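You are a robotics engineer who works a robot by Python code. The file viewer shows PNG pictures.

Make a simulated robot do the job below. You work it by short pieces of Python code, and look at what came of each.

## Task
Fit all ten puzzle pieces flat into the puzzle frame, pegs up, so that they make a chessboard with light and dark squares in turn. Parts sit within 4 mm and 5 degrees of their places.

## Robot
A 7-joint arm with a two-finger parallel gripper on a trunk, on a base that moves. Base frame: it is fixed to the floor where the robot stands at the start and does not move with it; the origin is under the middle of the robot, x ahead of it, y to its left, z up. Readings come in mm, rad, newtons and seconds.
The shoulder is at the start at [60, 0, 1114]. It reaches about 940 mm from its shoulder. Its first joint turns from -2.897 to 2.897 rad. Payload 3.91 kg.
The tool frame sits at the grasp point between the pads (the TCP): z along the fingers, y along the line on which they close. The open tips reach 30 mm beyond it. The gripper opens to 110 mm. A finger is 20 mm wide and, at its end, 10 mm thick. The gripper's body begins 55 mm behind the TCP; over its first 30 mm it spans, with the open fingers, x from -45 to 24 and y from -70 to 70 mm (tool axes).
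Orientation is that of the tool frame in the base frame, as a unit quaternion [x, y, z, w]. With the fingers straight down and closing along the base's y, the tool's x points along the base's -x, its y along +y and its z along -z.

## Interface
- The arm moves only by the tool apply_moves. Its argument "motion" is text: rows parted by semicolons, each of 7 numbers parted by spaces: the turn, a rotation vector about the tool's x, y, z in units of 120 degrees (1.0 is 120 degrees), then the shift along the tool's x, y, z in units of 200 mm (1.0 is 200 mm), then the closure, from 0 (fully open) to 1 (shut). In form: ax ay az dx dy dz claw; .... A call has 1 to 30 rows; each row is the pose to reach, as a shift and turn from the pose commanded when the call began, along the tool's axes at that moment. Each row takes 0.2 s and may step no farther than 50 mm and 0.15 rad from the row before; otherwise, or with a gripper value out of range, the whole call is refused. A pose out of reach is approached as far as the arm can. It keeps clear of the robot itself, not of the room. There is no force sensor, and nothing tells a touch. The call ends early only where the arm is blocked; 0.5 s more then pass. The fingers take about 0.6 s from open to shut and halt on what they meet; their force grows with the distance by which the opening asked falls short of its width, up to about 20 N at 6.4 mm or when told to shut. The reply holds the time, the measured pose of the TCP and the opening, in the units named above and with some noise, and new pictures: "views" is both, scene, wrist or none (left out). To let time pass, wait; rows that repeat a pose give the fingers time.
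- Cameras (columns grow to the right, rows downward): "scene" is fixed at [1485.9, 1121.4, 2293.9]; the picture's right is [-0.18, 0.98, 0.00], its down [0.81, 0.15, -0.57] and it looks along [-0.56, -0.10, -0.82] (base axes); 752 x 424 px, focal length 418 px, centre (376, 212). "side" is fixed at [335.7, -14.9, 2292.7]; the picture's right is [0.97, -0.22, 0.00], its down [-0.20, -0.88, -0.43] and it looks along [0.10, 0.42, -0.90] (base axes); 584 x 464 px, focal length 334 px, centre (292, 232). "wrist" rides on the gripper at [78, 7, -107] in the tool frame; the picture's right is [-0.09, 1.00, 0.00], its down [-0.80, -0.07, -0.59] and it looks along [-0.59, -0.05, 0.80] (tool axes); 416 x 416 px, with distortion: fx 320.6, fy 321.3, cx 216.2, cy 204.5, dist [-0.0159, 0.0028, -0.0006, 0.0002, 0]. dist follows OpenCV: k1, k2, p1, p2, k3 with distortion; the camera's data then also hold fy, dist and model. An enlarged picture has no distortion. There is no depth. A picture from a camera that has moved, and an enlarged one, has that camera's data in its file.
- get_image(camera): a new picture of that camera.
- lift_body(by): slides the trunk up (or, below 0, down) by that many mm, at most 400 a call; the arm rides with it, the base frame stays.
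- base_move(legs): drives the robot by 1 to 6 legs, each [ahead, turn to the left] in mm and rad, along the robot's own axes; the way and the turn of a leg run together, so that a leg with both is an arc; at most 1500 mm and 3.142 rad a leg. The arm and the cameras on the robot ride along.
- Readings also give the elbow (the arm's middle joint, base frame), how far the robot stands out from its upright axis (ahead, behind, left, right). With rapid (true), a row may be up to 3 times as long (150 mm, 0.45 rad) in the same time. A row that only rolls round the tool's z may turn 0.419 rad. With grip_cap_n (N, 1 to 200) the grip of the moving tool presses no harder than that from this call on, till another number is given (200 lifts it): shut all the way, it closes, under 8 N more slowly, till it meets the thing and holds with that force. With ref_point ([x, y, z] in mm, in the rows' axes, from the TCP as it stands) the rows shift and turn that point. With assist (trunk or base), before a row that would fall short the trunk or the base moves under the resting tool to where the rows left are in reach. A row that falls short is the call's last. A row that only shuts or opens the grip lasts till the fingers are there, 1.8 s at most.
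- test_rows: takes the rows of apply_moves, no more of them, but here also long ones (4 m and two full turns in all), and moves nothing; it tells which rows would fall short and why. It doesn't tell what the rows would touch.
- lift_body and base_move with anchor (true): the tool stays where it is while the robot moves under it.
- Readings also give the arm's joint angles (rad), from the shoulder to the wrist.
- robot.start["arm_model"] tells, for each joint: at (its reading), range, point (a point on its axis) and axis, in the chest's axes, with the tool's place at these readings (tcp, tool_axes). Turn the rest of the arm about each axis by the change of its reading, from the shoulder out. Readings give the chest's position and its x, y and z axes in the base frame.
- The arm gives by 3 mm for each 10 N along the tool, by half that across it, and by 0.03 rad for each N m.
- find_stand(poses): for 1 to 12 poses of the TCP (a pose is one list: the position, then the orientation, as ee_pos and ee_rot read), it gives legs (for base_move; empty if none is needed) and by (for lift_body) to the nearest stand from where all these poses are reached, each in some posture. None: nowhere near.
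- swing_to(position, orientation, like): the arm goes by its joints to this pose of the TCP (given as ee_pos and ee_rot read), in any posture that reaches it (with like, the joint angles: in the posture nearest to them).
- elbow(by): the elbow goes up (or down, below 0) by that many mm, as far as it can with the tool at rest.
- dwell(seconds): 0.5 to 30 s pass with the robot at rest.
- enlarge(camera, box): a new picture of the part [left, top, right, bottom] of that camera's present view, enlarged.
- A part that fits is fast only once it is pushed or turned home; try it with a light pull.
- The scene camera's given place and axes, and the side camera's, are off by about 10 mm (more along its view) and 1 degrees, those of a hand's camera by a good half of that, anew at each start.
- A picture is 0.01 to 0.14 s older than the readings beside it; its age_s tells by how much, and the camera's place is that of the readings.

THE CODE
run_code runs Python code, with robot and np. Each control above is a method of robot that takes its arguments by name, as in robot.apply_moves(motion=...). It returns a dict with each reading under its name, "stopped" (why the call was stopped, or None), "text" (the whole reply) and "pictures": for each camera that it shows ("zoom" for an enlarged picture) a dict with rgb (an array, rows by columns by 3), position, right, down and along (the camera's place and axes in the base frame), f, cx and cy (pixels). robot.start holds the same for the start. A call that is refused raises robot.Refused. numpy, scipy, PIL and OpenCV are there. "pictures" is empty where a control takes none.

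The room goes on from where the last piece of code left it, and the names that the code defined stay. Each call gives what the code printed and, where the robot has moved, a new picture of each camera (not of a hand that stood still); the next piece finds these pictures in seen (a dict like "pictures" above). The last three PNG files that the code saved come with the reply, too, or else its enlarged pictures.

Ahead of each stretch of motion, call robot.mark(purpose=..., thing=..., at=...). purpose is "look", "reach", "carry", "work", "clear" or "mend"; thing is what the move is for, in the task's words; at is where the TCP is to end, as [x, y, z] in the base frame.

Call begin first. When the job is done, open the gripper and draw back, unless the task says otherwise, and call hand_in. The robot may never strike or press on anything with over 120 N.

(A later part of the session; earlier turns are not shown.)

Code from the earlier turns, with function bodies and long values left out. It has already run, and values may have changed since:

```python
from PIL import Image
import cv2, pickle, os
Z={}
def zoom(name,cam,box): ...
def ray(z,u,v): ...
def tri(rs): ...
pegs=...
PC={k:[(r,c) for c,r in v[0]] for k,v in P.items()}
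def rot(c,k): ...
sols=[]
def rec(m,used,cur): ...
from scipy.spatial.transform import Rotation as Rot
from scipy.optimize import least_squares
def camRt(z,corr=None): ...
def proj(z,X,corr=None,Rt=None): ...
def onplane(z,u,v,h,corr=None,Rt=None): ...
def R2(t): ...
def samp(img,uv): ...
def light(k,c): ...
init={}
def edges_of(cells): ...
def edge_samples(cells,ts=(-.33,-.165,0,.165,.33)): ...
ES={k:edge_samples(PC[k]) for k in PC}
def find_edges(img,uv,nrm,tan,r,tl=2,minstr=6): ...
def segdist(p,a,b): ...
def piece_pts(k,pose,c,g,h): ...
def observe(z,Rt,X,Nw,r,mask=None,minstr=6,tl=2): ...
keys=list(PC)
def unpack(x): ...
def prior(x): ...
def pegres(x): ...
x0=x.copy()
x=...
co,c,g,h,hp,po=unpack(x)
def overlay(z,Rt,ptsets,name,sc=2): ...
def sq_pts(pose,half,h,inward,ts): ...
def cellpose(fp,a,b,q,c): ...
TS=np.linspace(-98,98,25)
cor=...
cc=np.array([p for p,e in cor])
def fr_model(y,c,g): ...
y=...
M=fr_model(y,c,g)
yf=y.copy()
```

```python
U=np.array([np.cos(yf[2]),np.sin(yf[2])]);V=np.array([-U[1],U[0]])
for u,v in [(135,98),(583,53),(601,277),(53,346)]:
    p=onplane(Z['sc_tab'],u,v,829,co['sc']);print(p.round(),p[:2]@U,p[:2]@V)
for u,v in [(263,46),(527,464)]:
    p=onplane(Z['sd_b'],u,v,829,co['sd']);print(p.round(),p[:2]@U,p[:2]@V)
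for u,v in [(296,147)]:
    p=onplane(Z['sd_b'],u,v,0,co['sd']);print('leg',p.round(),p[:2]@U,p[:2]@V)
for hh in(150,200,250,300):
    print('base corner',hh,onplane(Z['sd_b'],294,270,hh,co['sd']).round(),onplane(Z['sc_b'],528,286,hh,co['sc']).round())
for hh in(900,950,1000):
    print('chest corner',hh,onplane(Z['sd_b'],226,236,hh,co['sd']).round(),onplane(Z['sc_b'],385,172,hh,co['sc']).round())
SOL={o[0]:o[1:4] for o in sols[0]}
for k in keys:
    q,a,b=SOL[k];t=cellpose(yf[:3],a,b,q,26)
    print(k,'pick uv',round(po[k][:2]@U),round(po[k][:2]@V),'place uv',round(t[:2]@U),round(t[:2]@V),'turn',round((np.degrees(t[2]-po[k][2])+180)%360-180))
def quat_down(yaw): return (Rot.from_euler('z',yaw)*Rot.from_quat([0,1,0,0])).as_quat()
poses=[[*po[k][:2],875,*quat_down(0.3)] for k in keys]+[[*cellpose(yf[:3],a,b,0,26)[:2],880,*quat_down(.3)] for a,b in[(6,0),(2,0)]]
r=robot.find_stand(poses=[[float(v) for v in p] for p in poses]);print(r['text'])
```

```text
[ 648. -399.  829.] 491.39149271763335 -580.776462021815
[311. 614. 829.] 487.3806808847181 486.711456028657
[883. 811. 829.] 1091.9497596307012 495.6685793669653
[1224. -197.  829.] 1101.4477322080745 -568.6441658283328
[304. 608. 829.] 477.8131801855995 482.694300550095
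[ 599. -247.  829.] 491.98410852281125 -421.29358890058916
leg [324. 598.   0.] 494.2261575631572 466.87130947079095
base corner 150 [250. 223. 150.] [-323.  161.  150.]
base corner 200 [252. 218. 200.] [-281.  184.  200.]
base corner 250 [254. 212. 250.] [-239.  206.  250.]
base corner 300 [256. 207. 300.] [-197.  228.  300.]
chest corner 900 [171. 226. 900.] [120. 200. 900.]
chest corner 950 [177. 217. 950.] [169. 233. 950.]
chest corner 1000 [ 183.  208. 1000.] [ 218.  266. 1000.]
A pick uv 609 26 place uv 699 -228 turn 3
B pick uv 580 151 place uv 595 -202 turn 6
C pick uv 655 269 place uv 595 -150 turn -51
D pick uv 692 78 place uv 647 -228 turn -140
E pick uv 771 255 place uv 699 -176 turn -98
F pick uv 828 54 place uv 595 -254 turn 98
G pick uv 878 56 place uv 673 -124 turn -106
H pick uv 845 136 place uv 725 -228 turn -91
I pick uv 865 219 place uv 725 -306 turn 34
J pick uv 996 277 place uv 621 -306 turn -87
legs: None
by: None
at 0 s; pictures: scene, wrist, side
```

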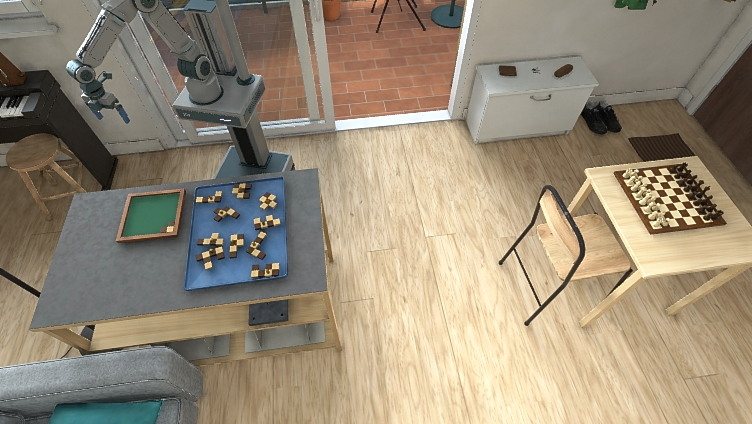

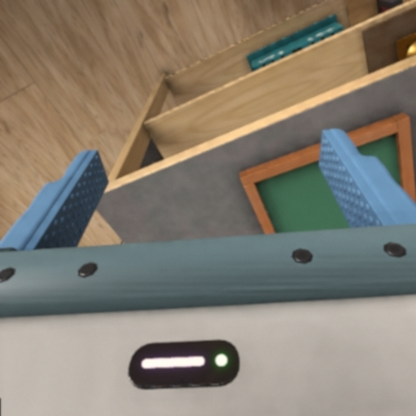

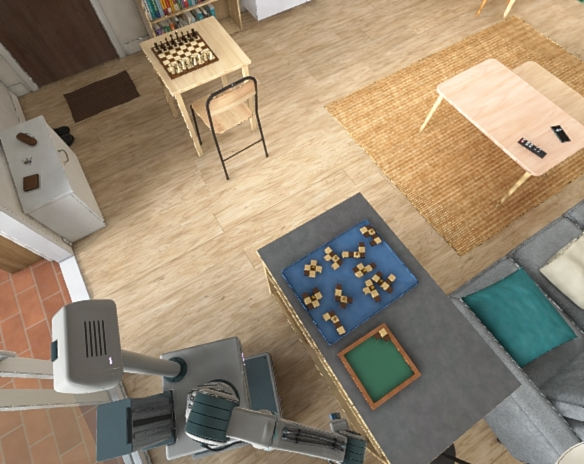

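```python
S=robot.start['pictures']['scene'];D=robot.start['pictures']['side']
for u,v in [(335,131),(450,120),(165,148),(466,120),(478,143),(115,160),(100,188),(60,200)]:
    p=onplane(S,u,v,0,co['sc']);print('scene',(u,v),p.round(),round(p[:2]@U),round(p[:2]@V))
for u,v in [(72,255),(100,305),(104,228)]:
    p=onplane(D,u,v,0,co['sd']);print('side',(u,v),p.round(),round(p[:2]@U),round(p[:2]@V))
def drive(legs,s=(1.1,-.9,-.001),n=30):
    out=[np.array(s,float)]
    for d,t in legs:
        for i in range(n):
            x_,y_,h_=out[-1];out.append(np.array([x_+d/n*np.cos(h_+t/n/2),y_+d/n*np.sin(h_+t/n/2),h_+t/n]))
    return np.array(out)
box=np.array([[252,220],[252,-220],[-252,220],[-252,-220],[80,260],[80,-260],[-80,260],[-80,-260]])
def clear(path):
    q=np.array([(box@R2(p[2]).T+p[:2])@U for p in path]);return q.max(1),q.min(1)
for a in(0.9,1.0,1.1,1.2,1.3,1.4,1.5):
  for goalv in(140,):
    G=215*U+goalv*V
    def f(p):
        e=drive([(p[0],a),(p[1],yf[2]-a),(p[2],0)])[-1];return np.r_[e[:2]-G,(p[0])*.01]
    s=least_squares(f,[0,200,50]);legs=[(s.x[0],a),(s.x[1],yf[2]-a),(s.x[2],0)];mx,mn=clear(drive(legs))
    print(a,np.round(legs,2).tolist(),mx.max().round(),mx[-1].round(),mn.min().round())
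r=robot.test_rows(motion="0 0 0 -1.5 0 1.2 0");print(r['text'])
```

```text
scene (335, 131) [-747.  359.    0.] -598 574
scene (450, 120) [-1033.  1216.     0.] -603 1478
scene (165, 148) [-337. -844.    0.] -583 -697
scene (466, 120) [-1057.  1339.     0.] -587 1602
scene (478, 143) [-825. 1445.    0.] -334 1630
scene (115, 160) [ -158. -1147.     0.] -508 -1041
scene (100, 188) [   98. -1111.     0.] -253 -1086
scene (60, 200) [  244. -1321.     0.] -180 -1332
side (72, 255) [-1049.  1240.     0.] -610 1505
side (100, 305) [-843.  811.    0.] -548 1033
side (104, 228) [-820. 1414.    0.] -339 1599
0.9 [[-0.0, 0.9], [498.94, -0.58], [-257.05, 0.0]] 724.0 467.0 -331.0
1.0 [[-0.0, 1.0], [430.46, -0.68], [-183.66, 0.0]] 651.0 467.0 -334.0
1.1 [[0.0, 1.1], [380.15, -0.78], [-128.38, 0.0]] 596.0 467.0 -334.0
1.2 [[-0.0, 1.2], [341.88, -0.88], [-85.05, 0.0]] 552.0 467.0 -334.0
1.3 [[-0.0, 1.3], [311.99, -0.98], [-50.01, 0.0]] 517.0 467.0 -334.0
1.4 [[-0.0, 1.4], [288.19, -1.08], [-20.97, 0.0]] 488.0 467.0 -334.0
1.5 [[-0.0, 1.5], [268.97, -1.18], [3.62, 0.0]] 467.0 467.0 -334.0
every row is in reach
at 0 s; pictures: scene, wrist, side
```

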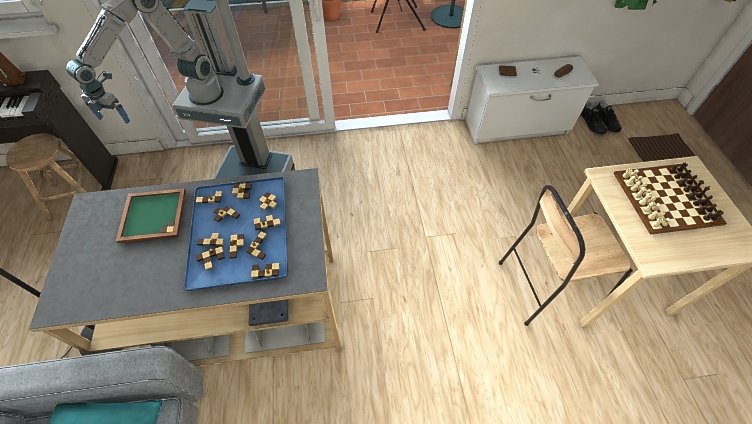

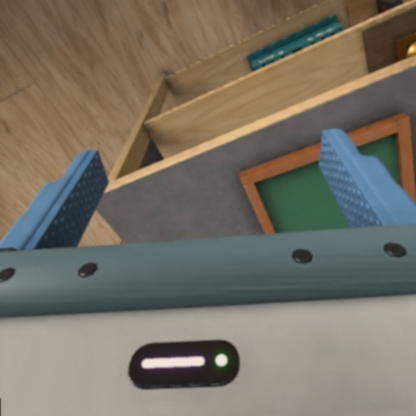

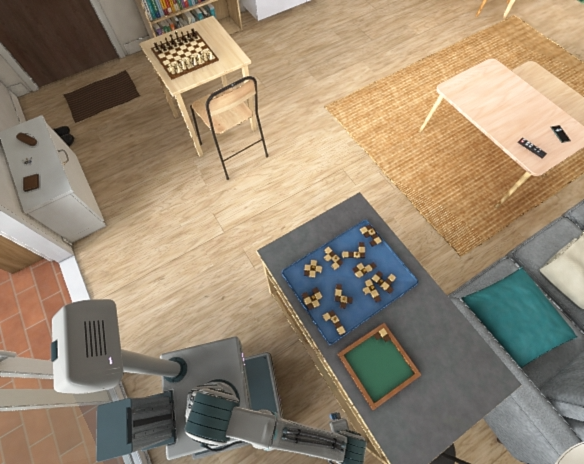

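```python
G=203*U+140*V
for a in(1.1,1.2,1.3,1.4):
  for arc in(60,120,180):
    def f(p): return drive([(0,a),(p[0],0),(arc,yf[2]-a),(p[1],0)])[-1][:2]-G
    s=least_squares(f,[100,50]);legs=[(0,a),(s.x[0],0),(arc,yf[2]-a),(s.x[1],0)];mx,mn=clear(drive(legs))
    print(a,np.round(legs,2).tolist(),mx.max().round(),mx[-1].round(),mn.min().round())
```

```text
1.1 [[0.0, 1.1], [168.78, 0.0], [60.0, -0.78], [28.43, 0.0]] 464.0 455.0 -334.0
1.1 [[0.0, 1.1], [137.15, 0.0], [120.0, -0.78], [-3.2, 0.0]] 467.0 455.0 -334.0
1.1 [[0.0, 1.1], [105.51, 0.0], [180.0, -0.78], [-34.84, 0.0]] 490.0 455.0 -334.0
1.2 [[0.0, 1.2], [150.86, 0.0], [60.0, -0.88], [53.84, 0.0]] 455.0 455.0 -334.0
1.2 [[0.0, 1.2], [118.75, 0.0], [120.0, -0.88], [21.72, 0.0]] 455.0 455.0 -334.0
1.2 [[0.0, 1.2], [86.63, 0.0], [180.0, -0.88], [-10.39, 0.0]] 466.0 455.0 -334.0
1.3 [[0.0, 1.3], [137.22, 0.0], [60.0, -0.98], [75.23, 0.0]] 455.0 455.0 -334.0
1.3 [[0.0, 1.3], [104.54, 0.0], [120.0, -0.98], [42.55, 0.0]] 455.0 455.0 -334.0
1.3 [[0.0, 1.3], [71.87, 0.0], [180.0, -0.98], [9.87, 0.0]] 455.0 455.0 -334.0
1.4 [[0.0, 1.4], [126.73, 0.0], [60.0, -1.08], [93.78, 0.0]] 455.0 455.0 -334.0
1.4 [[0.0, 1.4], [93.4, 0.0], [120.0, -1.08], [60.45, 0.0]] 455.0 455.0 -334.0
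1.4 [[0.0, 1.4], [60.08, 0.0], [180.0, -1.08], [27.13, 0.0]] 455.0 455.0 -334.0
at 0 s; pictures: none, as the robot has not moved
```

```python
a=1.25
def f(p): return drive([(0,a),(p[0],0),(120,yf[2]-a),(p[1],0)])[-1][:2]-G
s=least_squares(f,[100,50]);legs=[[0,a],[float(s.x[0]),0],[120,float(yf[2]-a)],[float(s.x[1]),0]]
robot.mark(purpose="reach",thing="puzzle pieces",at=[*map(float,G+R2(yf[2])@[442,-178]),1132])
r=robot.base_move(legs=legs);print(legs);print(r['text']);last=r
```

```text
[[0, 1.25], [111.20413854688373, 0], [120, -0.9331783771230716], [32.56537008287315, 0]]
clock: 7.8
ee_pos: [623.7, 157.4, 1131.9]
ee_rot: [-0.153, 0.988, 0.001, 0.0]
grip_width: 110.1
joint angles: [0.164, 0.175, -0.304, 1.936, 0.061, 1.038, -0.494]
elbow: [308.1, 215.1, 1486.7]
trunk travel left (down, up): [-559.0, 51.0]
robot x, y, heading: [146.5, 194.5, 0.305]
stands out: [498.0, 258.0, 258.0, 258.0]
chest position: [147.3, 193.1, 1114.5]
chest axes: [[0.9531, 0.3027, -0.0002], [-0.3027, 0.9531, 0.0], [0.0002, 0.0001, 1.0]]
at 8 s; pictures: scene, wrist, side
```

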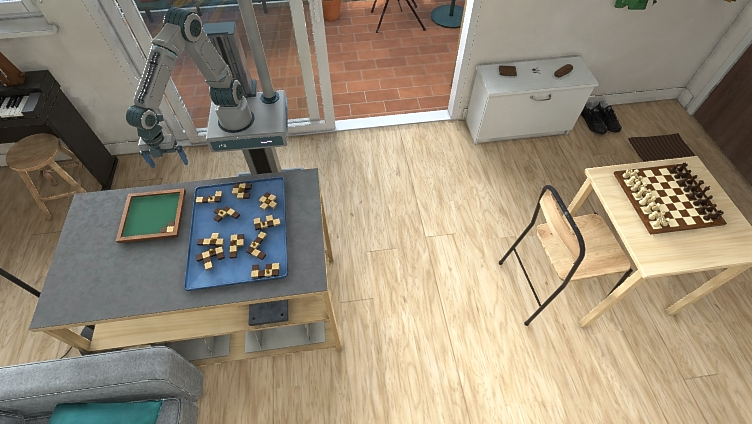

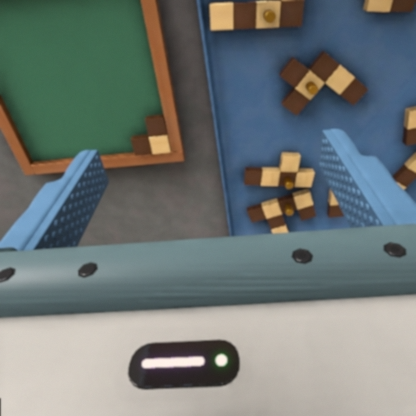

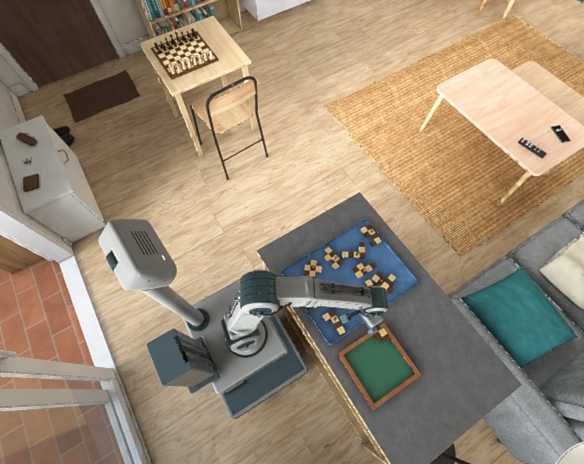

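```python
for i in range(6):
    w=robot.get_image(camera='wrist')['pictures']['wrist'];print(w['position'],w['right'],w['along'])
for i in range(3):
    r=robot.test_rows(motion="0 0 0 0 0 0.1 0");print({k:v for k,v in r.items() if k!='pictures'})
zoom('w1a','wrist',[0,0,208,208]);zoom('w1b','wrist',[195,0,416,221])
for n in('w1a','w1b'):print({k:v for k,v in Z[n].items() if k!='rgb'})
print(open('now.json').read()[:1500])
```

```text
[ 547.9  140.4 1238.9] [-2.168e-01  9.763e-01 -3.000e-04] [ 0.58    0.1286 -0.8044]
[ 547.9  140.4 1238.9] [-2.168e-01  9.763e-01 -3.000e-04] [ 0.58    0.1286 -0.8044]
[ 547.9  140.4 1238.9] [-2.168e-01  9.763e-01 -3.000e-04] [ 0.58    0.1286 -0.8044]
[ 547.9  140.4 1238.9] [-2.168e-01  9.763e-01 -3.000e-04] [ 0.58    0.1286 -0.8044]
[ 547.9  140.4 1238.9] [-2.168e-01  9.763e-01 -3.000e-04] [ 0.58    0.1286 -0.8044]
[ 547.9  140.4 1238.9] [-2.168e-01  9.763e-01 -3.000e-04] [ 0.58    0.1286 -0.8044]
{'stopped': None, 'text': 'every row is in reach', 'every row is in reach': ''}
{'stopped': None, 'text': 'every row is in reach', 'every row is in reach': ''}
{'stopped': None, 'text': 'every row is in reach', 'every row is in reach': ''}
{'position': array([ 547.9,  140.4, 1238.9]), 'right': array([-2.168e-01,  9.763e-01, -3.000e-04]), 'down': array([0.7853, 0.1746, 0.5941]), 'along': array([ 0.58  ,  0.1286, -0.8044]), 'f': 633.5, 'cx': 432.1, 'cy': 408.1, 'age_s': 0.086}
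{'position': array([ 547.9,  140.4, 1238.9]), 'right': array([-2.168e-01,  9.763e-01, -3.000e-04]), 'down': array([0.7853, 0.1746, 0.5941]), 'along': array([ 0.58  ,  0.1286, -0.8044]), 'f': 597.9, 'cx': 39.7, 'cy': 384.4, 'age_s': 0.086}
{"scene": "pics/025_scene", "wrist": "pics/025_wrist", "side": "pics/025_side"}
at 8 s; pictures: scene, wrist, side, w1a.png, w1b.png
```

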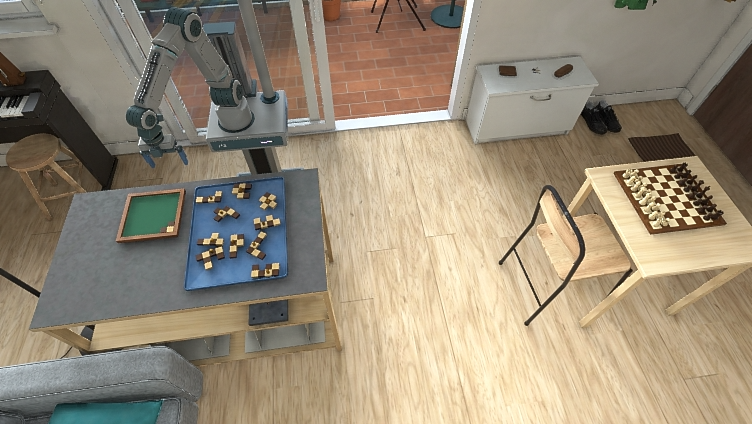

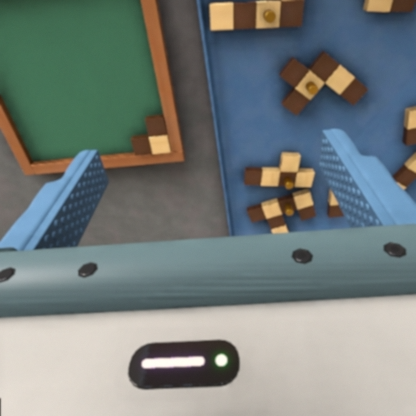

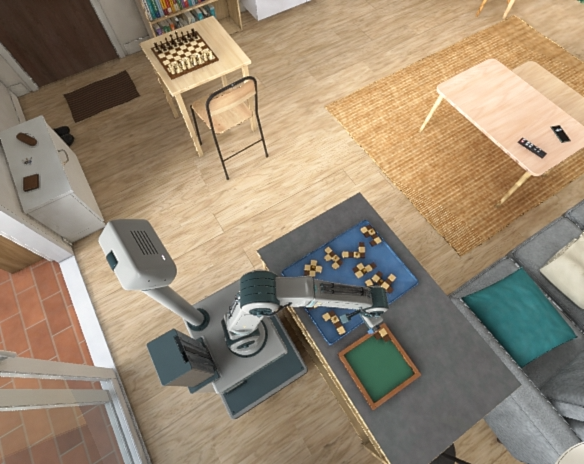

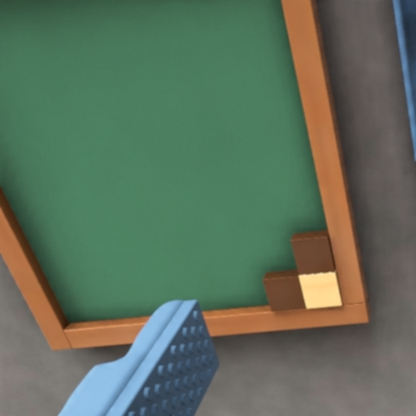

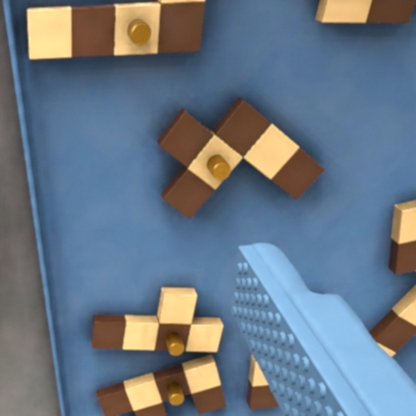

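```python
zoom('fl','wrist',[30,135,130,235]);zoom('fr','wrist',[300,115,400,215])
def toolRt(r): return Rot.from_quat(r['ee_rot']).as_matrix(),np.array(r['ee_pos'],float)
Rt_,tt_=toolRt(last);Rc,tc=camRt(Z['fl'])
print(Rt_.T@Rc,Rt_.T@(tc-tt_))
Rt0,tt0=toolRt(robot.start);Rc0,tc0=camRt(Z['w0']);print(Rt0.T@Rc0,Rt0.T@(tc0-tt0))
for n,s in(('fl',-1),('fr',1)):
    X=np.array([[xx,s*yy,zz] for xx in(-10,10) for yy in(55,65) for zz in(30,20,10,0)])@Rt_.T+tt_
    overlay(Z[n],camRt(Z[n]),[X],'o_'+n)
```

```text
[[-0.0886149  -0.80144352 -0.59146908]
 [ 0.99606334 -0.06993769 -0.05446598]
 [ 0.00228542 -0.59396717  0.80448603]] [  77.35872479    6.93450919 -107.01018774]
[[-0.08884446 -0.80021156 -0.59310043]
 [ 0.99604245 -0.07285292 -0.05091062]
 [-0.00246984 -0.59527634  0.80351726]] [  78.            6.98518581 -107.41418519]
at 8 s; pictures: fr.png, o_fl.png, o_fr.png
```

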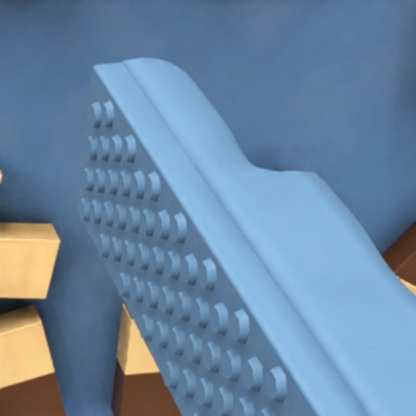

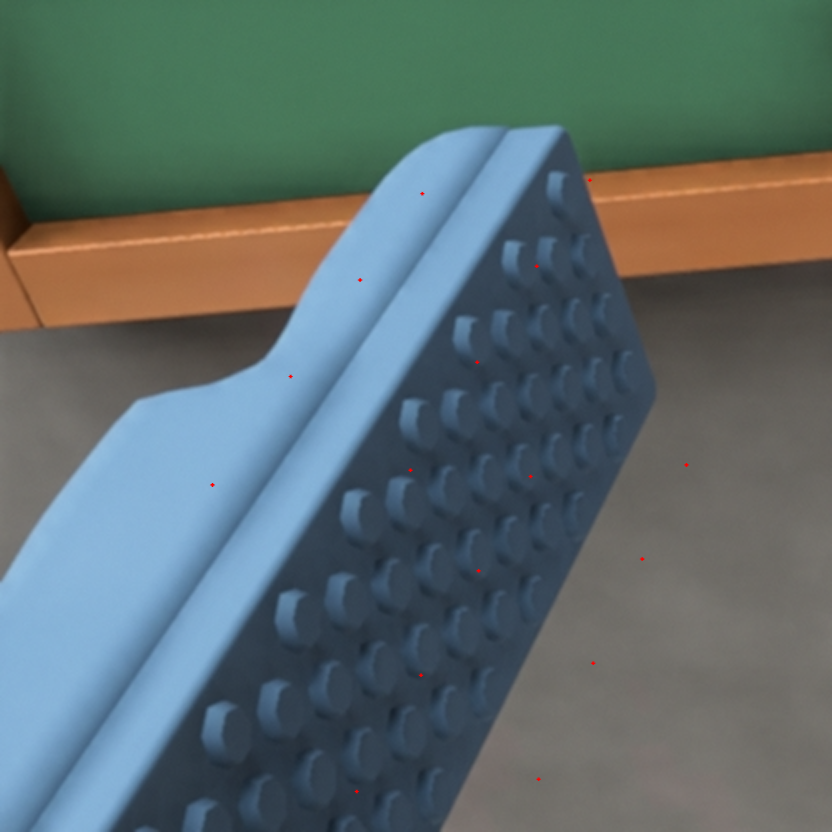

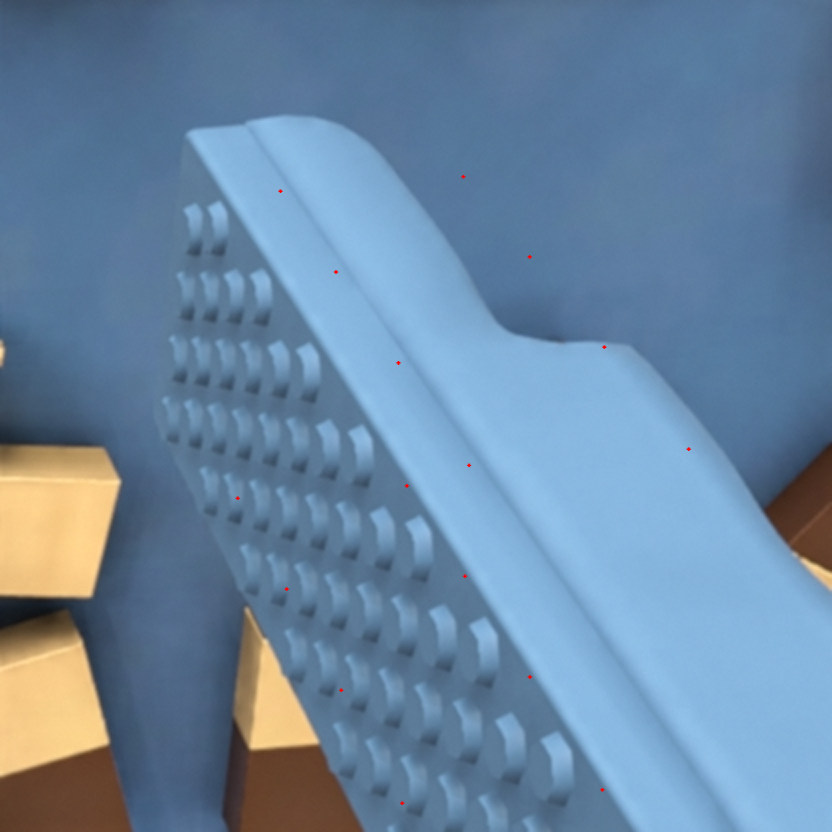

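```python
for n,z in Z.items():
    if not z.get('fx_done'): z['cx']-=.5;z['cy']-=.5;z['fx_done']=True
def zoom(name,cam,box,save=True):
    r=robot.enlarge(camera=cam,box=box); z=dict(r['pictures']['zoom']);z['cx']-=.5;z['cy']-=.5;z['fx_done']=True; Z[name]=z
    if save: Image.fromarray(z['rgb']).save(name+'.png')
    return z
TC_R=Rot.from_matrix([Rt_.T@Rc,Rt0.T@Rc0]).mean().as_matrix();TC_t=np.array([77.8,7.0,-107.2])
def tool_from_cam(z):
    R,t=camRt(z);Rt=R@TC_R.T;return Rt,t-Rt@TC_t
def rv(v):
    return cv2.Rodrigues(np.asarray(v,float))[0]
# parameter store
PR={'sc':co['sc'].copy(),'sd':co['sd'].copy(),'he':np.zeros(6),'fs':np.zeros(1),'c':np.array([25.9]),'g':np.array([.35]),'h':np.array([841.]),'ph':np.array([16.5]),'th':np.array([12.]),
 'fr':yf[:3].copy(),'wi':np.array([104.4]),'wo':np.array([119.1]),'hr':np.array([845.5]),'hf':np.array([847.5]),'fo':np.zeros(2),'pad':np.zeros(3)}
for k in keys: PR['t'+k]=po[k].copy()
PRI={'sc':(np.zeros(6),np.array([.012]*3+[8,8,14])),'sd':(np.zeros(6),np.array([.012]*3+[8,8,14])),'he':(np.zeros(6),np.array([.008]*3+[4,4,6])),
 'fs':(np.zeros(1),np.array([.003])),'pad':(np.zeros(3),np.array([.4,.5,.6])),'th':(np.array([12.]),np.array([3.])),'fo':(np.zeros(2),np.array([1.,1.]))}
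ST={}   # station -> dict(views, opening, objs)
VIEW={} # view -> station or 'sc'/'sd'
for n in['sc_t1','sc_t2','sc_f','sd_t1','sd_t2','sd_f']:VIEW[n]=n[:2]
def add_station(s,views,opening,objs):
    ST[s]=dict(views=views,opening=opening,objs=objs);PR['s'+s]=np.zeros(6);PRI['s'+s]=(np.zeros(6),np.array([.0012]*3+[.3]*3))
    for n in views: VIEW[n]=s
    ST[s]['tool']=tool_from_cam(Z[views[0]])
def st_tool(s,p):
    R,t=ST[s]['tool'];d=p['s'+s];return R@rv(d[:3]),t+R@d[3:]
def cam_in_tool(p): return TC_R@rv(p['he'][:3]),TC_t+TC_R@p['he'][3:]
def vRt(n,p):
    s=VIEW[n]
    if s in('sc','sd'):
        if 'R0' not in Z[n]: Z[n]['R0']=camRt(Z[n])
        R,t=Z[n]['R0'];return R@rv(p[s][:3]),t+R@p[s][3:]
    R,t=st_tool(s,p);Rc,tc=cam_in_tool(p);return R@Rc,t+R@tc
def vz(n,p):
    z=Z[n]
    if VIEW[n] in('sc','sd'): return z
    return {'f':z['f']*(1+p['fs'][0]),'cx':z['cx'],'cy':z['cy'],'rgb':z['rgb']}
TS=np.linspace(-98,98,33)
def model(o,p):
    c=p['c'][0];g=p['g'][0]
    if o[0]=='t': return piece_pts(o[1],p[o],c,g,p['h'][0])
    if o[0]=='p': return piece_pts(o[1],p[o],c,g,p['hf'][0]+p['dh'][0])
    if o=='in': return sq_pts(p['fr'],p['wi'][0],p['hr'][0],True,TS)[:2]
    if o=='out': return sq_pts(p['fr'],p['wo'][0],p['hr'][0],False,TS)[:2]
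    if o=='fix': return piece_pts('#',cellpose(p['fr'],7,7,0,c)+np.r_[R2(p['fr'][2])@p['fo'],0],c,g,p['hf'][0])
PR['dh']=np.zeros(1);PRI['dh']=(np.zeros(1),np.array([.5]))
def deps(o):
    if o[0]=='t':return[o,'c','g','h']
    if o[0]=='p':return[o,'c','g','hf','dh']
    return {'in':['fr','wi','hr'],'out':['fr','wo','hr'],'fix':['fr','c','g','hf','fo']}[o]
def vdeps(n): 
    s=VIEW[n];return [s] if s in('sc','sd') else ['he','fs','s'+s]
def hull_mask(uv,P2,margin):
    hh=cv2.convexHull(P2.astype(np.float32))
    return np.array([cv2.pointPolygonTest(hh,(float(a),float(b)),True)>-margin for a,b in uv])
def grip_mask(n,uv,p,margin):
    s=VIEW[n]
    if s in('sc','sd'): return np.zeros(len(uv),bool)
    z=vz(n,p);Rt=cam_in_tool(p);w=ST[s]['opening']/2;m=np.zeros(len(uv),bool)
    for sg in(-1,1):
        for (z0,z1,t1,xx) in[(31,3,11,11),(8,-56,19,13)]:
            B=np.array([[a*xx,sg*(w+b),cz] for a in(-1,1) for b in(-1,t1) for cz in(z0,z1)]);m|=hull_mask(uv,proj(z,B,Rt=Rt),margin)
    xn=(uv[:,0]-z['cx'])/z['f'];yn=(uv[:,1]-z['cy'])/z['f']
    m|=yn+margin/z['f']>(238-204)/317-0.062*xn-.006
    return m
def peg_mask(n,uv,p,objs,margin):
    z=vz(n,p);Rt=vRt(n,p);m=np.zeros(len(uv),bool)
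    for o in objs:
        if o[0] in'tp':
            h0=p['h'][0] if o[0]=='t' else p['hf'][0]
            A=np.array([[*p[o][:2],h0],[*p[o][:2],h0+18]]);d=(A[1]-Rt[1])@Rt[0][:,2]
            if d<20: continue
            a,b=proj(z,A,Rt=Rt);m|=segdist(uv,a,b)<6.8*z['f']/d*1.15+margin
    return m
OBS={}
def objs_of(n): 
    s=VIEW[n]
    if s in('sc','sd'): return ['in','out','fix'] if n[3]=='f' else ['t'+k for k in keys]
    return ST[s]['objs']
def collect(n,r,p=None,extra=None):
    p=p or PR;z=vz(n,p);Rt=vRt(n,p);out=[];objs=objs_of(n)
    for o in objs:
        X,Nw=model(o,p);dep=(X-Rt[1])@Rt[0][:,2]
        if dep.max()<20: continue
        uv=proj(z,X,Rt=Rt);H,W=z['rgb'].shape[:2]
        m=(dep>20)&(uv[:,0]>0)&(uv[:,0]<W)&(uv[:,1]>0)&(uv[:,1]<H)
        if not m.any(): continue
        vd=Rt[1]-X;vd/=np.linalg.norm(vd,axis=1)[:,None];facing=np.sum(vd*Nw,1)>-0.02
        if o[0] in'tp' or o=='fix':
            O=ES[o[1] if o!='fix' else '#'][2];m&=(O==0)|~facing
        else:
            m&=~facing
            if o=='in':
                L=(X[:,:2]-p['fr'][:2])@R2(p['fr'][2]);m&=~((L[:,0]>42)&(L[:,1]>42))
        m&=~grip_mask(n,uv,p,r+3)&~peg_mask(n,uv,p,objs,r+2)
        if extra is not None: m&=extra(n,o,X,Nw,uv)
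        idx,e,nr=observe(z,Rt,X,Nw,r,m,minstr=4)
        if len(idx)>=2: out.append((o,idx,e,nr))
    OBS[n]=out
EXTRA=[]  # (deps,func)
def solve(free=None,views=None,iters=6,verbose=True,extra=None):
    views=list(OBS) if views is None else views
    blocks=[]
    for n in views:
        for o,idx,e,nr in OBS[n]:
            sg=0.5 if VIEW[n] in('sc','sd') else 0.6
            blocks.append((deps(o)+vdeps(n),(lambda p,n=n,o=o,idx=idx,e=e,nr=nr,sg=sg:np.sum((proj(vz(n,p),model(o,p)[0][idx],Rt=vRt(n,p))-e)*nr,1)/sg),True,n))
    for d,f in (EXTRA if extra is None else extra): blocks.append((d,f,False,'x'))
    used=set(sum([b[0] for b in blocks],[]))
    free=[k for k in PR if k in used and(free is None or k in free)]
    for k in free:
        if k in PRI: blocks.append(([k],(lambda p,k=k:(p[k]-PRI[k][0])/PRI[k][1]),False,'pri'))
    off={};N=0
    for k in free: off[k]=N;N+=len(PR[k])
    for it in range(iters):
        Hs=np.eye(N)*1e-6;gs=np.zeros(N);stat={}
        for d,f,rob,nm in blocks:
            r0=f(PR);stat.setdefault(nm,[]).append(r0)
            w=1/(1+(r0/1.5)**2) if rob else np.ones(len(r0))
            if rob: w=w*.3
            cols=[];J=[]
            for k in dict.fromkeys(d):
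                if k in off:
                    for i in range(len(PR[k])):
                        o0=PR[k][i];PR[k][i]=o0+1e-5;J.append((f(PR)-r0)/1e-5);PR[k][i]=o0;cols.append(off[k]+i)
            if cols:
                J=np.array(J);Hs[np.ix_(cols,cols)]+=(J*w)@J.T;gs[cols]+=(J*w)@r0
        dx=-np.linalg.solve(Hs,gs)
        for k in free: PR[k]+=dx[off[k]:off[k]+len(PR[k])]
    C=np.sqrt(np.diag(np.linalg.inv(Hs)));global SIG;SIG={k:C[off[k]:off[k]+len(PR[k])] for k in free}
    if verbose: print({k:(len(np.concatenate(v)),round(float(np.median(abs(np.concatenate(v)))),2)) for k,v in stat.items()})
def show(ks):
    for k in ks: print(k,PR[k].round(4 if k in('he','fs','fr') or k[0] in 'stp' else 2),'+-',SIG.get(k,np.zeros(1)).round(4))
def ov(n,name=None,sc=2,more=[]): overlay(vz(n,PR),vRt(n,PR),[model(o,PR)[0] for o in objs_of(n)]+more,name or 'o_'+n,sc)
def tipres(n,w,pts):
    def f(p):
        X=np.array([[sx*(10+p['pad'][0]),sy*(w/2+p['pad'][1]),30+p['pad'][2]] for sx,sy,_,_ in pts])
        return ((proj(vz(n,p),X,Rt=cam_in_tool(p))-np.array([q[2:] for q in pts]))/1.5).ravel()
    return (['he','fs','pad'],f)
allobj=['in','out','fix']+['t'+k for k in keys]
add_station('1',['w1a','w1b','fl','fr'],110,allobj)
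EXTRA=[tipres('fl',110.05,[(1,-1,283.3,62.3),(-1,-1,328.7,197.7)]),tipres('fr',110.05,[(1,1,92.7,64.7),(-1,1,77.2,208.7)])]
# coarse start from clicked points
def ptres(n,Xf,uv,d,sg=2.): return (d+vdeps(n),lambda p:(proj(vz(n,p),Xf(p),Rt=vRt(n,p))-uv)/sg)
tmp=[ptres('w1b',lambda p,k=k:np.r_[p['t'+k][:2],p['h'][0]+p['ph'][0]],np.array(uv),['t'+k,'h','ph']) for k,uv in[('A',(140,31)),('D',(219,167)),('F',(175,347)),('G',(175,397))]]
tmp+=[ptres('w1a',lambda p,s=s:np.r_[p['fr'][:2]+R2(p['fr'][2])@(np.array(s)*p['wo'][0]),p['hr'][0]],np.array(uv),['fr','wo','hr']) for s,uv in[((1,1),(369,322)),((1,-1),(52,349))]]
for k in keys:
    for n,u,v in pegs[k]: EXTRA.append(ptres(n,lambda p,k=k:np.r_[p['t'+k][:2],p['h'][0]+p['ph'][0]],np.array([u,v]),['t'+k,'h','ph'],1.5))
for n in VIEW:
    if VIEW[n] in('sc','sd'):collect(n,3)
solve(extra=EXTRA+tmp)
for r_ in(4,2.5):
    for n in['w1a','w1b']+[n for n in VIEW if VIEW[n] in('sc','sd')]:collect(n,r_)
    solve()
show(['he','fs','pad','c','g','h','ph','fr','wi','wo','hr','hf','fo','s1','tI'])
ov('w1a');ov('w1b')
```

```text
{'sc_t1': (289, 0.24), 'sc_t2': (291, 0.28), 'sc_f': (142, 0.12), 'sd_t1': (374, 0.18), 'sd_t2': (372, 0.18), 'sd_f': (124, 0.1), 'x': (60, 0.39), 'pri': (30, 0.21)}
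{'sc_t1': (280, 0.24), 'sc_t2': (286, 0.29), 'sc_f': (142, 0.13), 'sd_t1': (368, 0.17), 'sd_t2': (363, 0.17), 'sd_f': (124, 0.13), 'w1a': (72, 0.14), 'w1b': (183, 0.32), 'x': (48, 0.4), 'pri': (30, 0.26)}
{'sc_t1': (292, 0.23), 'sc_t2': (295, 0.29), 'sc_f': (142, 0.12), 'sd_t1': (380, 0.17), 'sd_t2': (376, 0.17), 'sd_f': (124, 0.12), 'w1a': (72, 0.13), 'w1b': (198, 0.35), 'x': (48, 0.41), 'pri': (30, 0.27)}
he [-1.1000e-03 -3.7000e-03  3.3000e-03  3.5411e+00  4.5829e+00 -5.1303e+00] +- [2.5000e-03 2.2000e-03 1.4000e-03 4.0480e-01 5.7870e-01 1.5109e+00]
fs [0.0006] +- [0.0025]
pad [-0.3642  0.0754  0.0807] +- [0.1253 0.4667 0.5949]
c [25.99] +- [0.1543]
g [0.3] +- [0.0434]
h [833.67] +- [2.9368]
ph [16.6142] +- [0.4748]
fr [ 6.998047e+02 -5.400800e+00  3.136000e-01] +- [1.4115 1.0844 0.0023]
wi [104.32] +- [0.6729]
wo [120.14] +- [0.783]
hr [838.03] +- [2.9877]
hf [839.87] +- [2.9115]
fo [-0.04 -0.01] +- [0.2159 0.2193]
s1 [ 0.0003  0.     -0.0003  0.0168  0.0183 -0.0055] +- [0.0012 0.0012 0.0012 0.2997 0.2997 0.2999]
tI [760.9299 472.502    6.0075] +- [1.7998 1.9929 0.0032]
at 8 s; pictures: o_w1a.png, o_w1b.png
```

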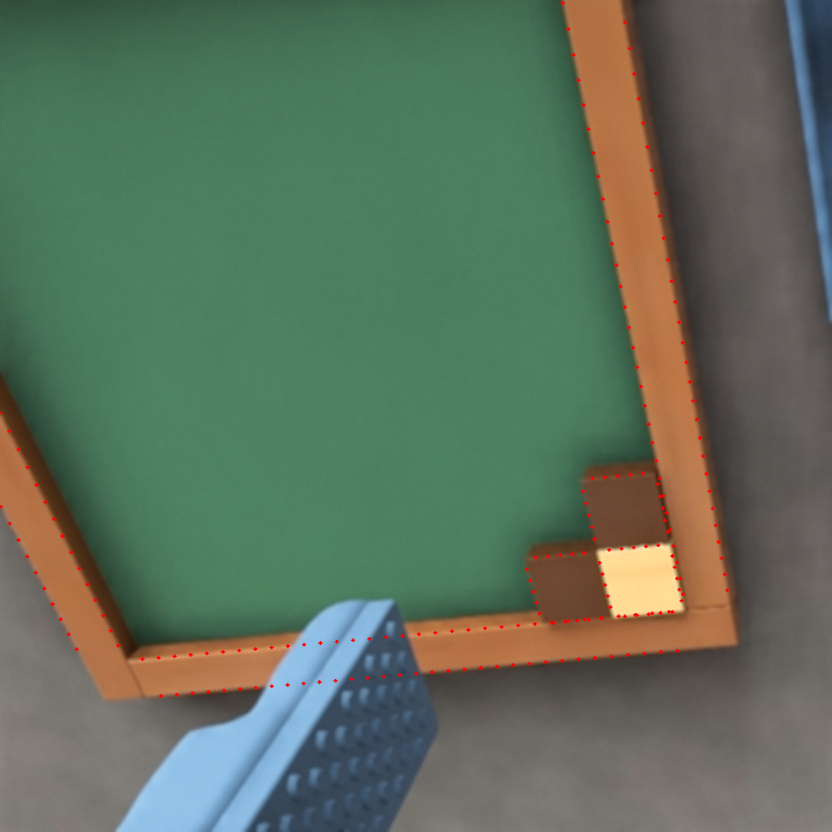

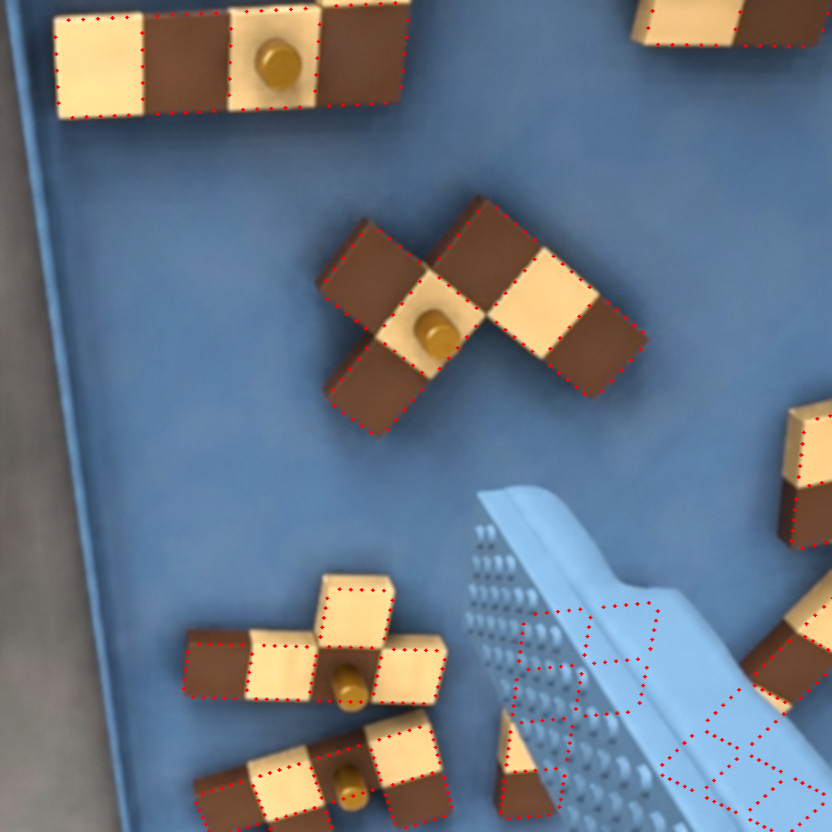

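```python
add_station('0',['w0f'],110,['in','out'])
for r_ in(5,2.5):
    collect('w0f',r_);solve(verbose=False)
show(['c','h','fr','hr','tI'])
DOWN=Rot.from_quat([0,1,0,0])
def ori(yaw,tilt=0.): return Rot.from_euler('z',yaw)*Rot.from_euler('y',-tilt)*DOWN   # tilt>0: fingers lean toward the yaw direction
def yaw_of(R): 
    m=R.as_matrix() if isinstance(R,Rot) else R
    return np.arctan2(-m[0,1],m[1,1])
Rm,tm=tool_from_cam(Z['w1a'])
CMD={'p':(tm+np.array(last['ee_pos']))/2,'R':ori(yaw_of(Rm)),'w':110.}
print(CMD['p'],np.degrees(yaw_of(Rm)))
LOG=[]
def rows_text(poses):
    R0=CMD['R'];out=[]
    for p,R,w in poses:
        a=(R0.inv()*R).as_rotvec()/np.radians(120);d=R0.inv().apply(np.array(p)-CMD['p'])/200
        out.append(' '.join('%.6f'%v for v in[*a,*d,np.clip(1-w/110,0,1)]))
    return '; '.join(out)
def run(poses,views='none',**kw):
    global last
    r=robot.apply_moves(motion=rows_text(poses),views=views,**kw);last=r
    CMD.update(p=np.array(poses[-1][0],float),R=poses[-1][1],w=poses[-1][2])
    e=np.array(r['ee_pos'])-CMD['p'];er=(Rot.from_quat(r['ee_rot'])*CMD['R'].inv()).as_rotvec()
    LOG.append((dict(CMD),r['ee_pos'],r['ee_rot']))
    print('t',r['clock'],'stopped',r['stopped'],'pos',r['ee_pos'],'err',e.round(1),er.round(4),'grip',r['grip_width'],'q',r['joint angles'],'trunk',r['trunk travel left (down, up)'])
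    if r['stopped'] or 'short' in r['text']: print(r['text'])
    return r
def ease(t): return t*t*(3-2*t)
def arc(p1,R1,w1,up0=0,up1=0,h0=60,h1=60,vmax=44,wmax=.135,p0=None,R0=None,w0=None,rw=(0.,1.),ww=(0.,.7),nmin=3):
    """rows from the commanded pose to p1: straight up by up0, a curve, straight down by up1; turns and opens on the curve"""
    p0=CMD['p'] if p0 is None else p0;R0=CMD['R'] if R0 is None else R0;w0=CMD['w'] if w0 is None else w0
    p1=np.array(p1,float);ez=np.array([0,0,1.]);a=p0+ez*up0;b=p1+ez*up1
    t=np.linspace(0,1,200)[:,None]
    B=(1-t)**3*a+3*t*(1-t)**2*(a+ez*h0)+3*t*t*(1-t)*(b+ez*h1)+t**3*b
    sB=np.r_[0,np.cumsum(np.linalg.norm(np.diff(B,axis=0),axis=1))];fr=sB/max(sB[-1],1e-9)
    Pp=np.vstack([np.linspace(p0,a,30)[:-1],B,np.linspace(b,p1,30)[1:]]);F=np.r_[np.zeros(29),fr,np.ones(29)]
    dR=(R1*R0.inv()).as_rotvec();x_=np.clip((F-rw[0])/(rw[1]-rw[0]),0,1);Fr=.5*x_+.5*ease(x_)
    Fw=np.clip((F-ww[0])/(ww[1]-ww[0]),0,1)
    ds=np.linalg.norm(np.diff(Pp,axis=0),axis=1);s=np.r_[0,np.cumsum(ds)];sm=(s[1:]+s[:-1])/2
    v=np.minimum(vmax,np.minimum(np.sqrt(5**2+22*sm),np.sqrt(4**2+16*(s[-1]-sm))))
    dt=np.maximum(ds/v,np.diff(Fr)*np.linalg.norm(dR)/wmax)+1e-9;T=np.r_[0,np.cumsum(dt)]
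    n=max(nmin,int(np.ceil(T[-1])));out=[]
    for tt in np.linspace(0,T[-1],n+1)[1:]:
        out.append((np.array([np.interp(tt,T,Pp[:,i]) for i in range(3)]),Rot.from_rotvec(dR*np.interp(tt,T,Fr))*R0,w0+(w1-w0)*np.interp(tt,T,Fw)))
    return out
FA=PR['fr'][2]
def wrap(a): return (a+np.pi)%(2*np.pi)-np.pi
def nominal(k): q,a,b=SOL[k];return cellpose(PR['fr'],a,b,q,PR['c'][0])
def turn(k): return wrap(nominal(k)[2]-PR['t'+k][2])
k='I';psi=FA-turn(k)
tgt=np.r_[PR['t'+k][:2],PR['h'][0]+72]
rows=arc(tgt,ori(psi),30,h0=-15,h1=70);print(len(rows),tgt,np.degrees(psi))
print(robot.test_rows(motion=rows_text(rows))['text'])
robot.mark(purpose="reach",thing="puzzle piece (large L)",at=[*map(float,PR['t'+k][:2]),float(PR['h'][0]+33)])
r=run(rows)
```

```text
c [25.97] +- [0.0649]
h [833.93] +- [1.885]
fr [ 6.995561e+02 -5.283400e+00  3.129000e-01] +- [1.2424 0.6556 0.0018]
hr [838.09] +- [1.8603]
tI [761.0326 472.1891   6.0067] +- [1.3742 1.0259 0.0029]
[ 623.90420507  157.30626022 1131.77328702] 17.612261304732566
14 [761.03258962 472.18906295 905.92524242] -15.838890983218839
every row is in reach
t 10.9 stopped None pos [760.6, 473.0, 906.1] err [-0.4  0.8  0.2] [ 0.      0.     -0.0006] grip 29.8 q [-0.271, 0.934, -0.23, 1.368, 0.248, 0.866, 0.553] trunk [-559.0, 51.0]
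at 11 s; pictures: scene, wrist, side
```

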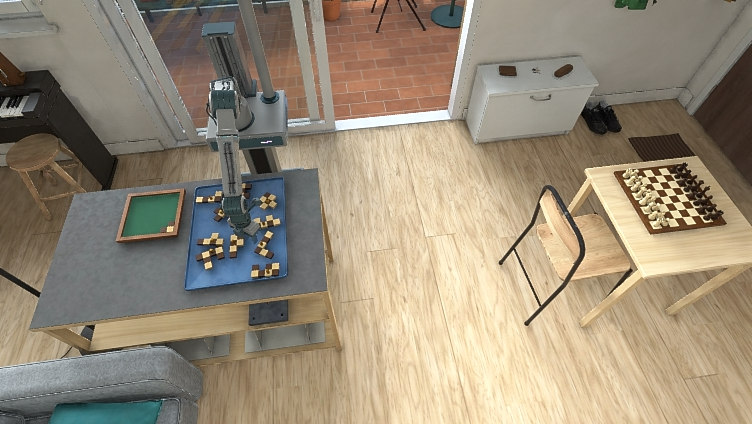

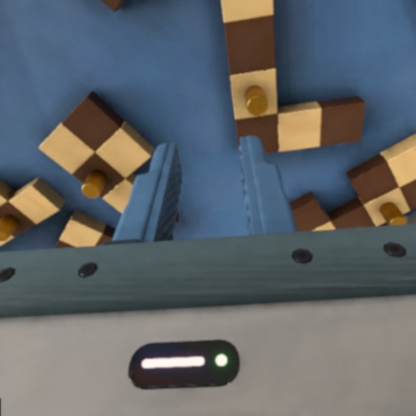

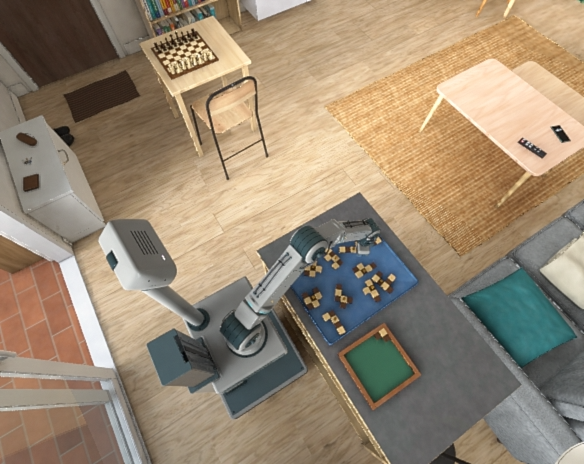

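```python
def station(s,objs,boxes=([0,0,240,240],[176,0,416,240]),opening=None):
    vs=[]
    for i,b in enumerate(boxes):
        zoom('w%s_%d'%(s,i),'wrist',list(b),save=False);vs.append('w%s_%d'%(s,i))
    add_station(s,vs,last['grip_width'] if opening is None else opening,objs)
    R,t=ST[s]['tool'];print('station',s,'tool-cmd',(t-CMD['p']).round(2),(Rot.from_matrix(R)*CMD['R'].inv()).as_rotvec().round(4))
    return vs
def ovs(vs,name,more=[],sc=2):
    ims=[]
    for n in vs: ov(n,'_tmp',sc,more);ims.append(np.array(Image.open('_tmp.png')))
    os.remove('_tmp.png');Image.fromarray(np.hstack(ims)).save(name+'.png')
vs=station('2',['t'+k for k in keys])
ovs(vs,'o2')
print({k:v for k,v in seen['wrist'].items() if k!='rgb'})
```

```text
station 2 tool-cmd [-0.64  1.1   0.26] [0.004  0.0014 0.0003]
{'position': array([ 687.6,  500.8, 1013.6]), 'right': array([0.3569, 0.9341, 0.0033]), 'down': array([ 0.7519, -0.2894,  0.5924]), 'along': array([ 0.5543, -0.2089, -0.8056]), 'f': 320.6, 'cx': 216.2, 'cy': 204.5, 'fy': 321.3, 'dist': array([-0.0159,  0.0028, -0.0006,  0.0002,  0.    ]), 'model': 'radial', 'age_s': 0.107}
at 11 s; pictures: o2.png
```

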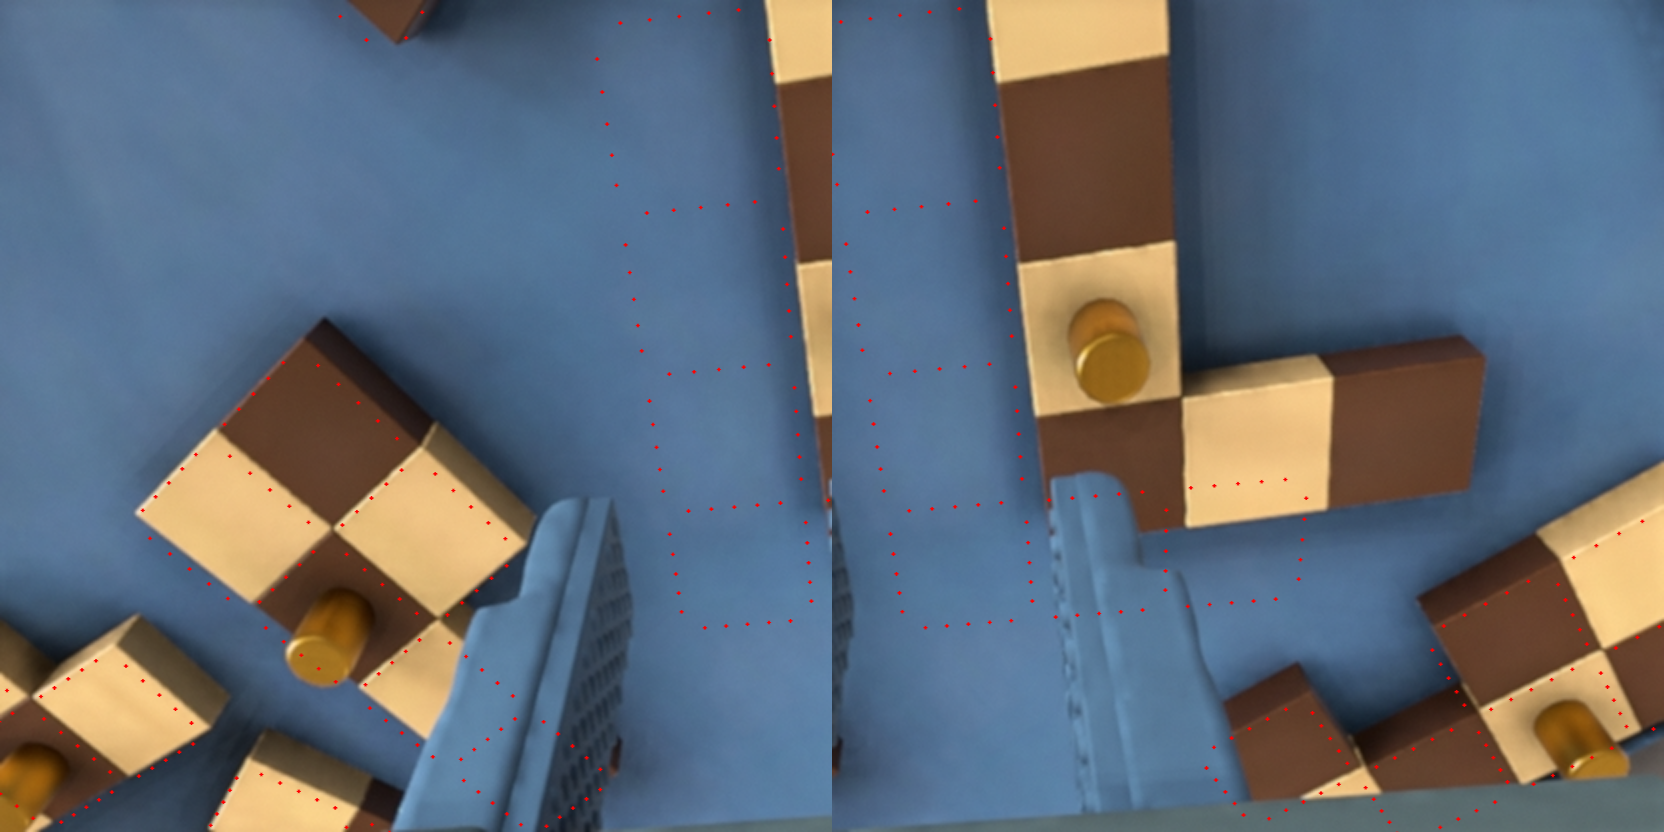

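```python
zoom('sc_n1','scene',[180,170,300,238],False);zoom('sc_n2','scene',[180,222,300,290],False);zoom('sc_nf','scene',[95,182,215,250],False)
Image.fromarray(np.vstack([np.hstack([Z['sc_t1']['rgb'],Z['sc_n1']['rgb']]),np.hstack([Z['sc_t2']['rgb'],Z['sc_n2']['rgb']])])).save('cmp.png')
fl=sorted(f for f in os.listdir('pics') if 'scene' in f);print(fl)
Image.fromarray(np.hstack([cv2.resize(a[165:300,180:300],None,fx=5,fy=5,interpolation=cv2.INTER_CUBIC) for a in(robot.start['pictures']['scene']['rgb'],seen['scene']['rgb'])])).save('cmp2.png')
```

```text
['000_scene.json', '000_scene.png', '001_scene.json', '001_scene.png', '021_scene.json', '021_scene.png', '023_scene.json', '023_scene.png', '024_scene.json', '024_scene.png', '025_scene.json', '025_scene.png', '037_scene.json', '037_scene.png', '042_scene.json', '042_scene.png']
at 11 s; pictures: cmp.png, cmp2.png
```

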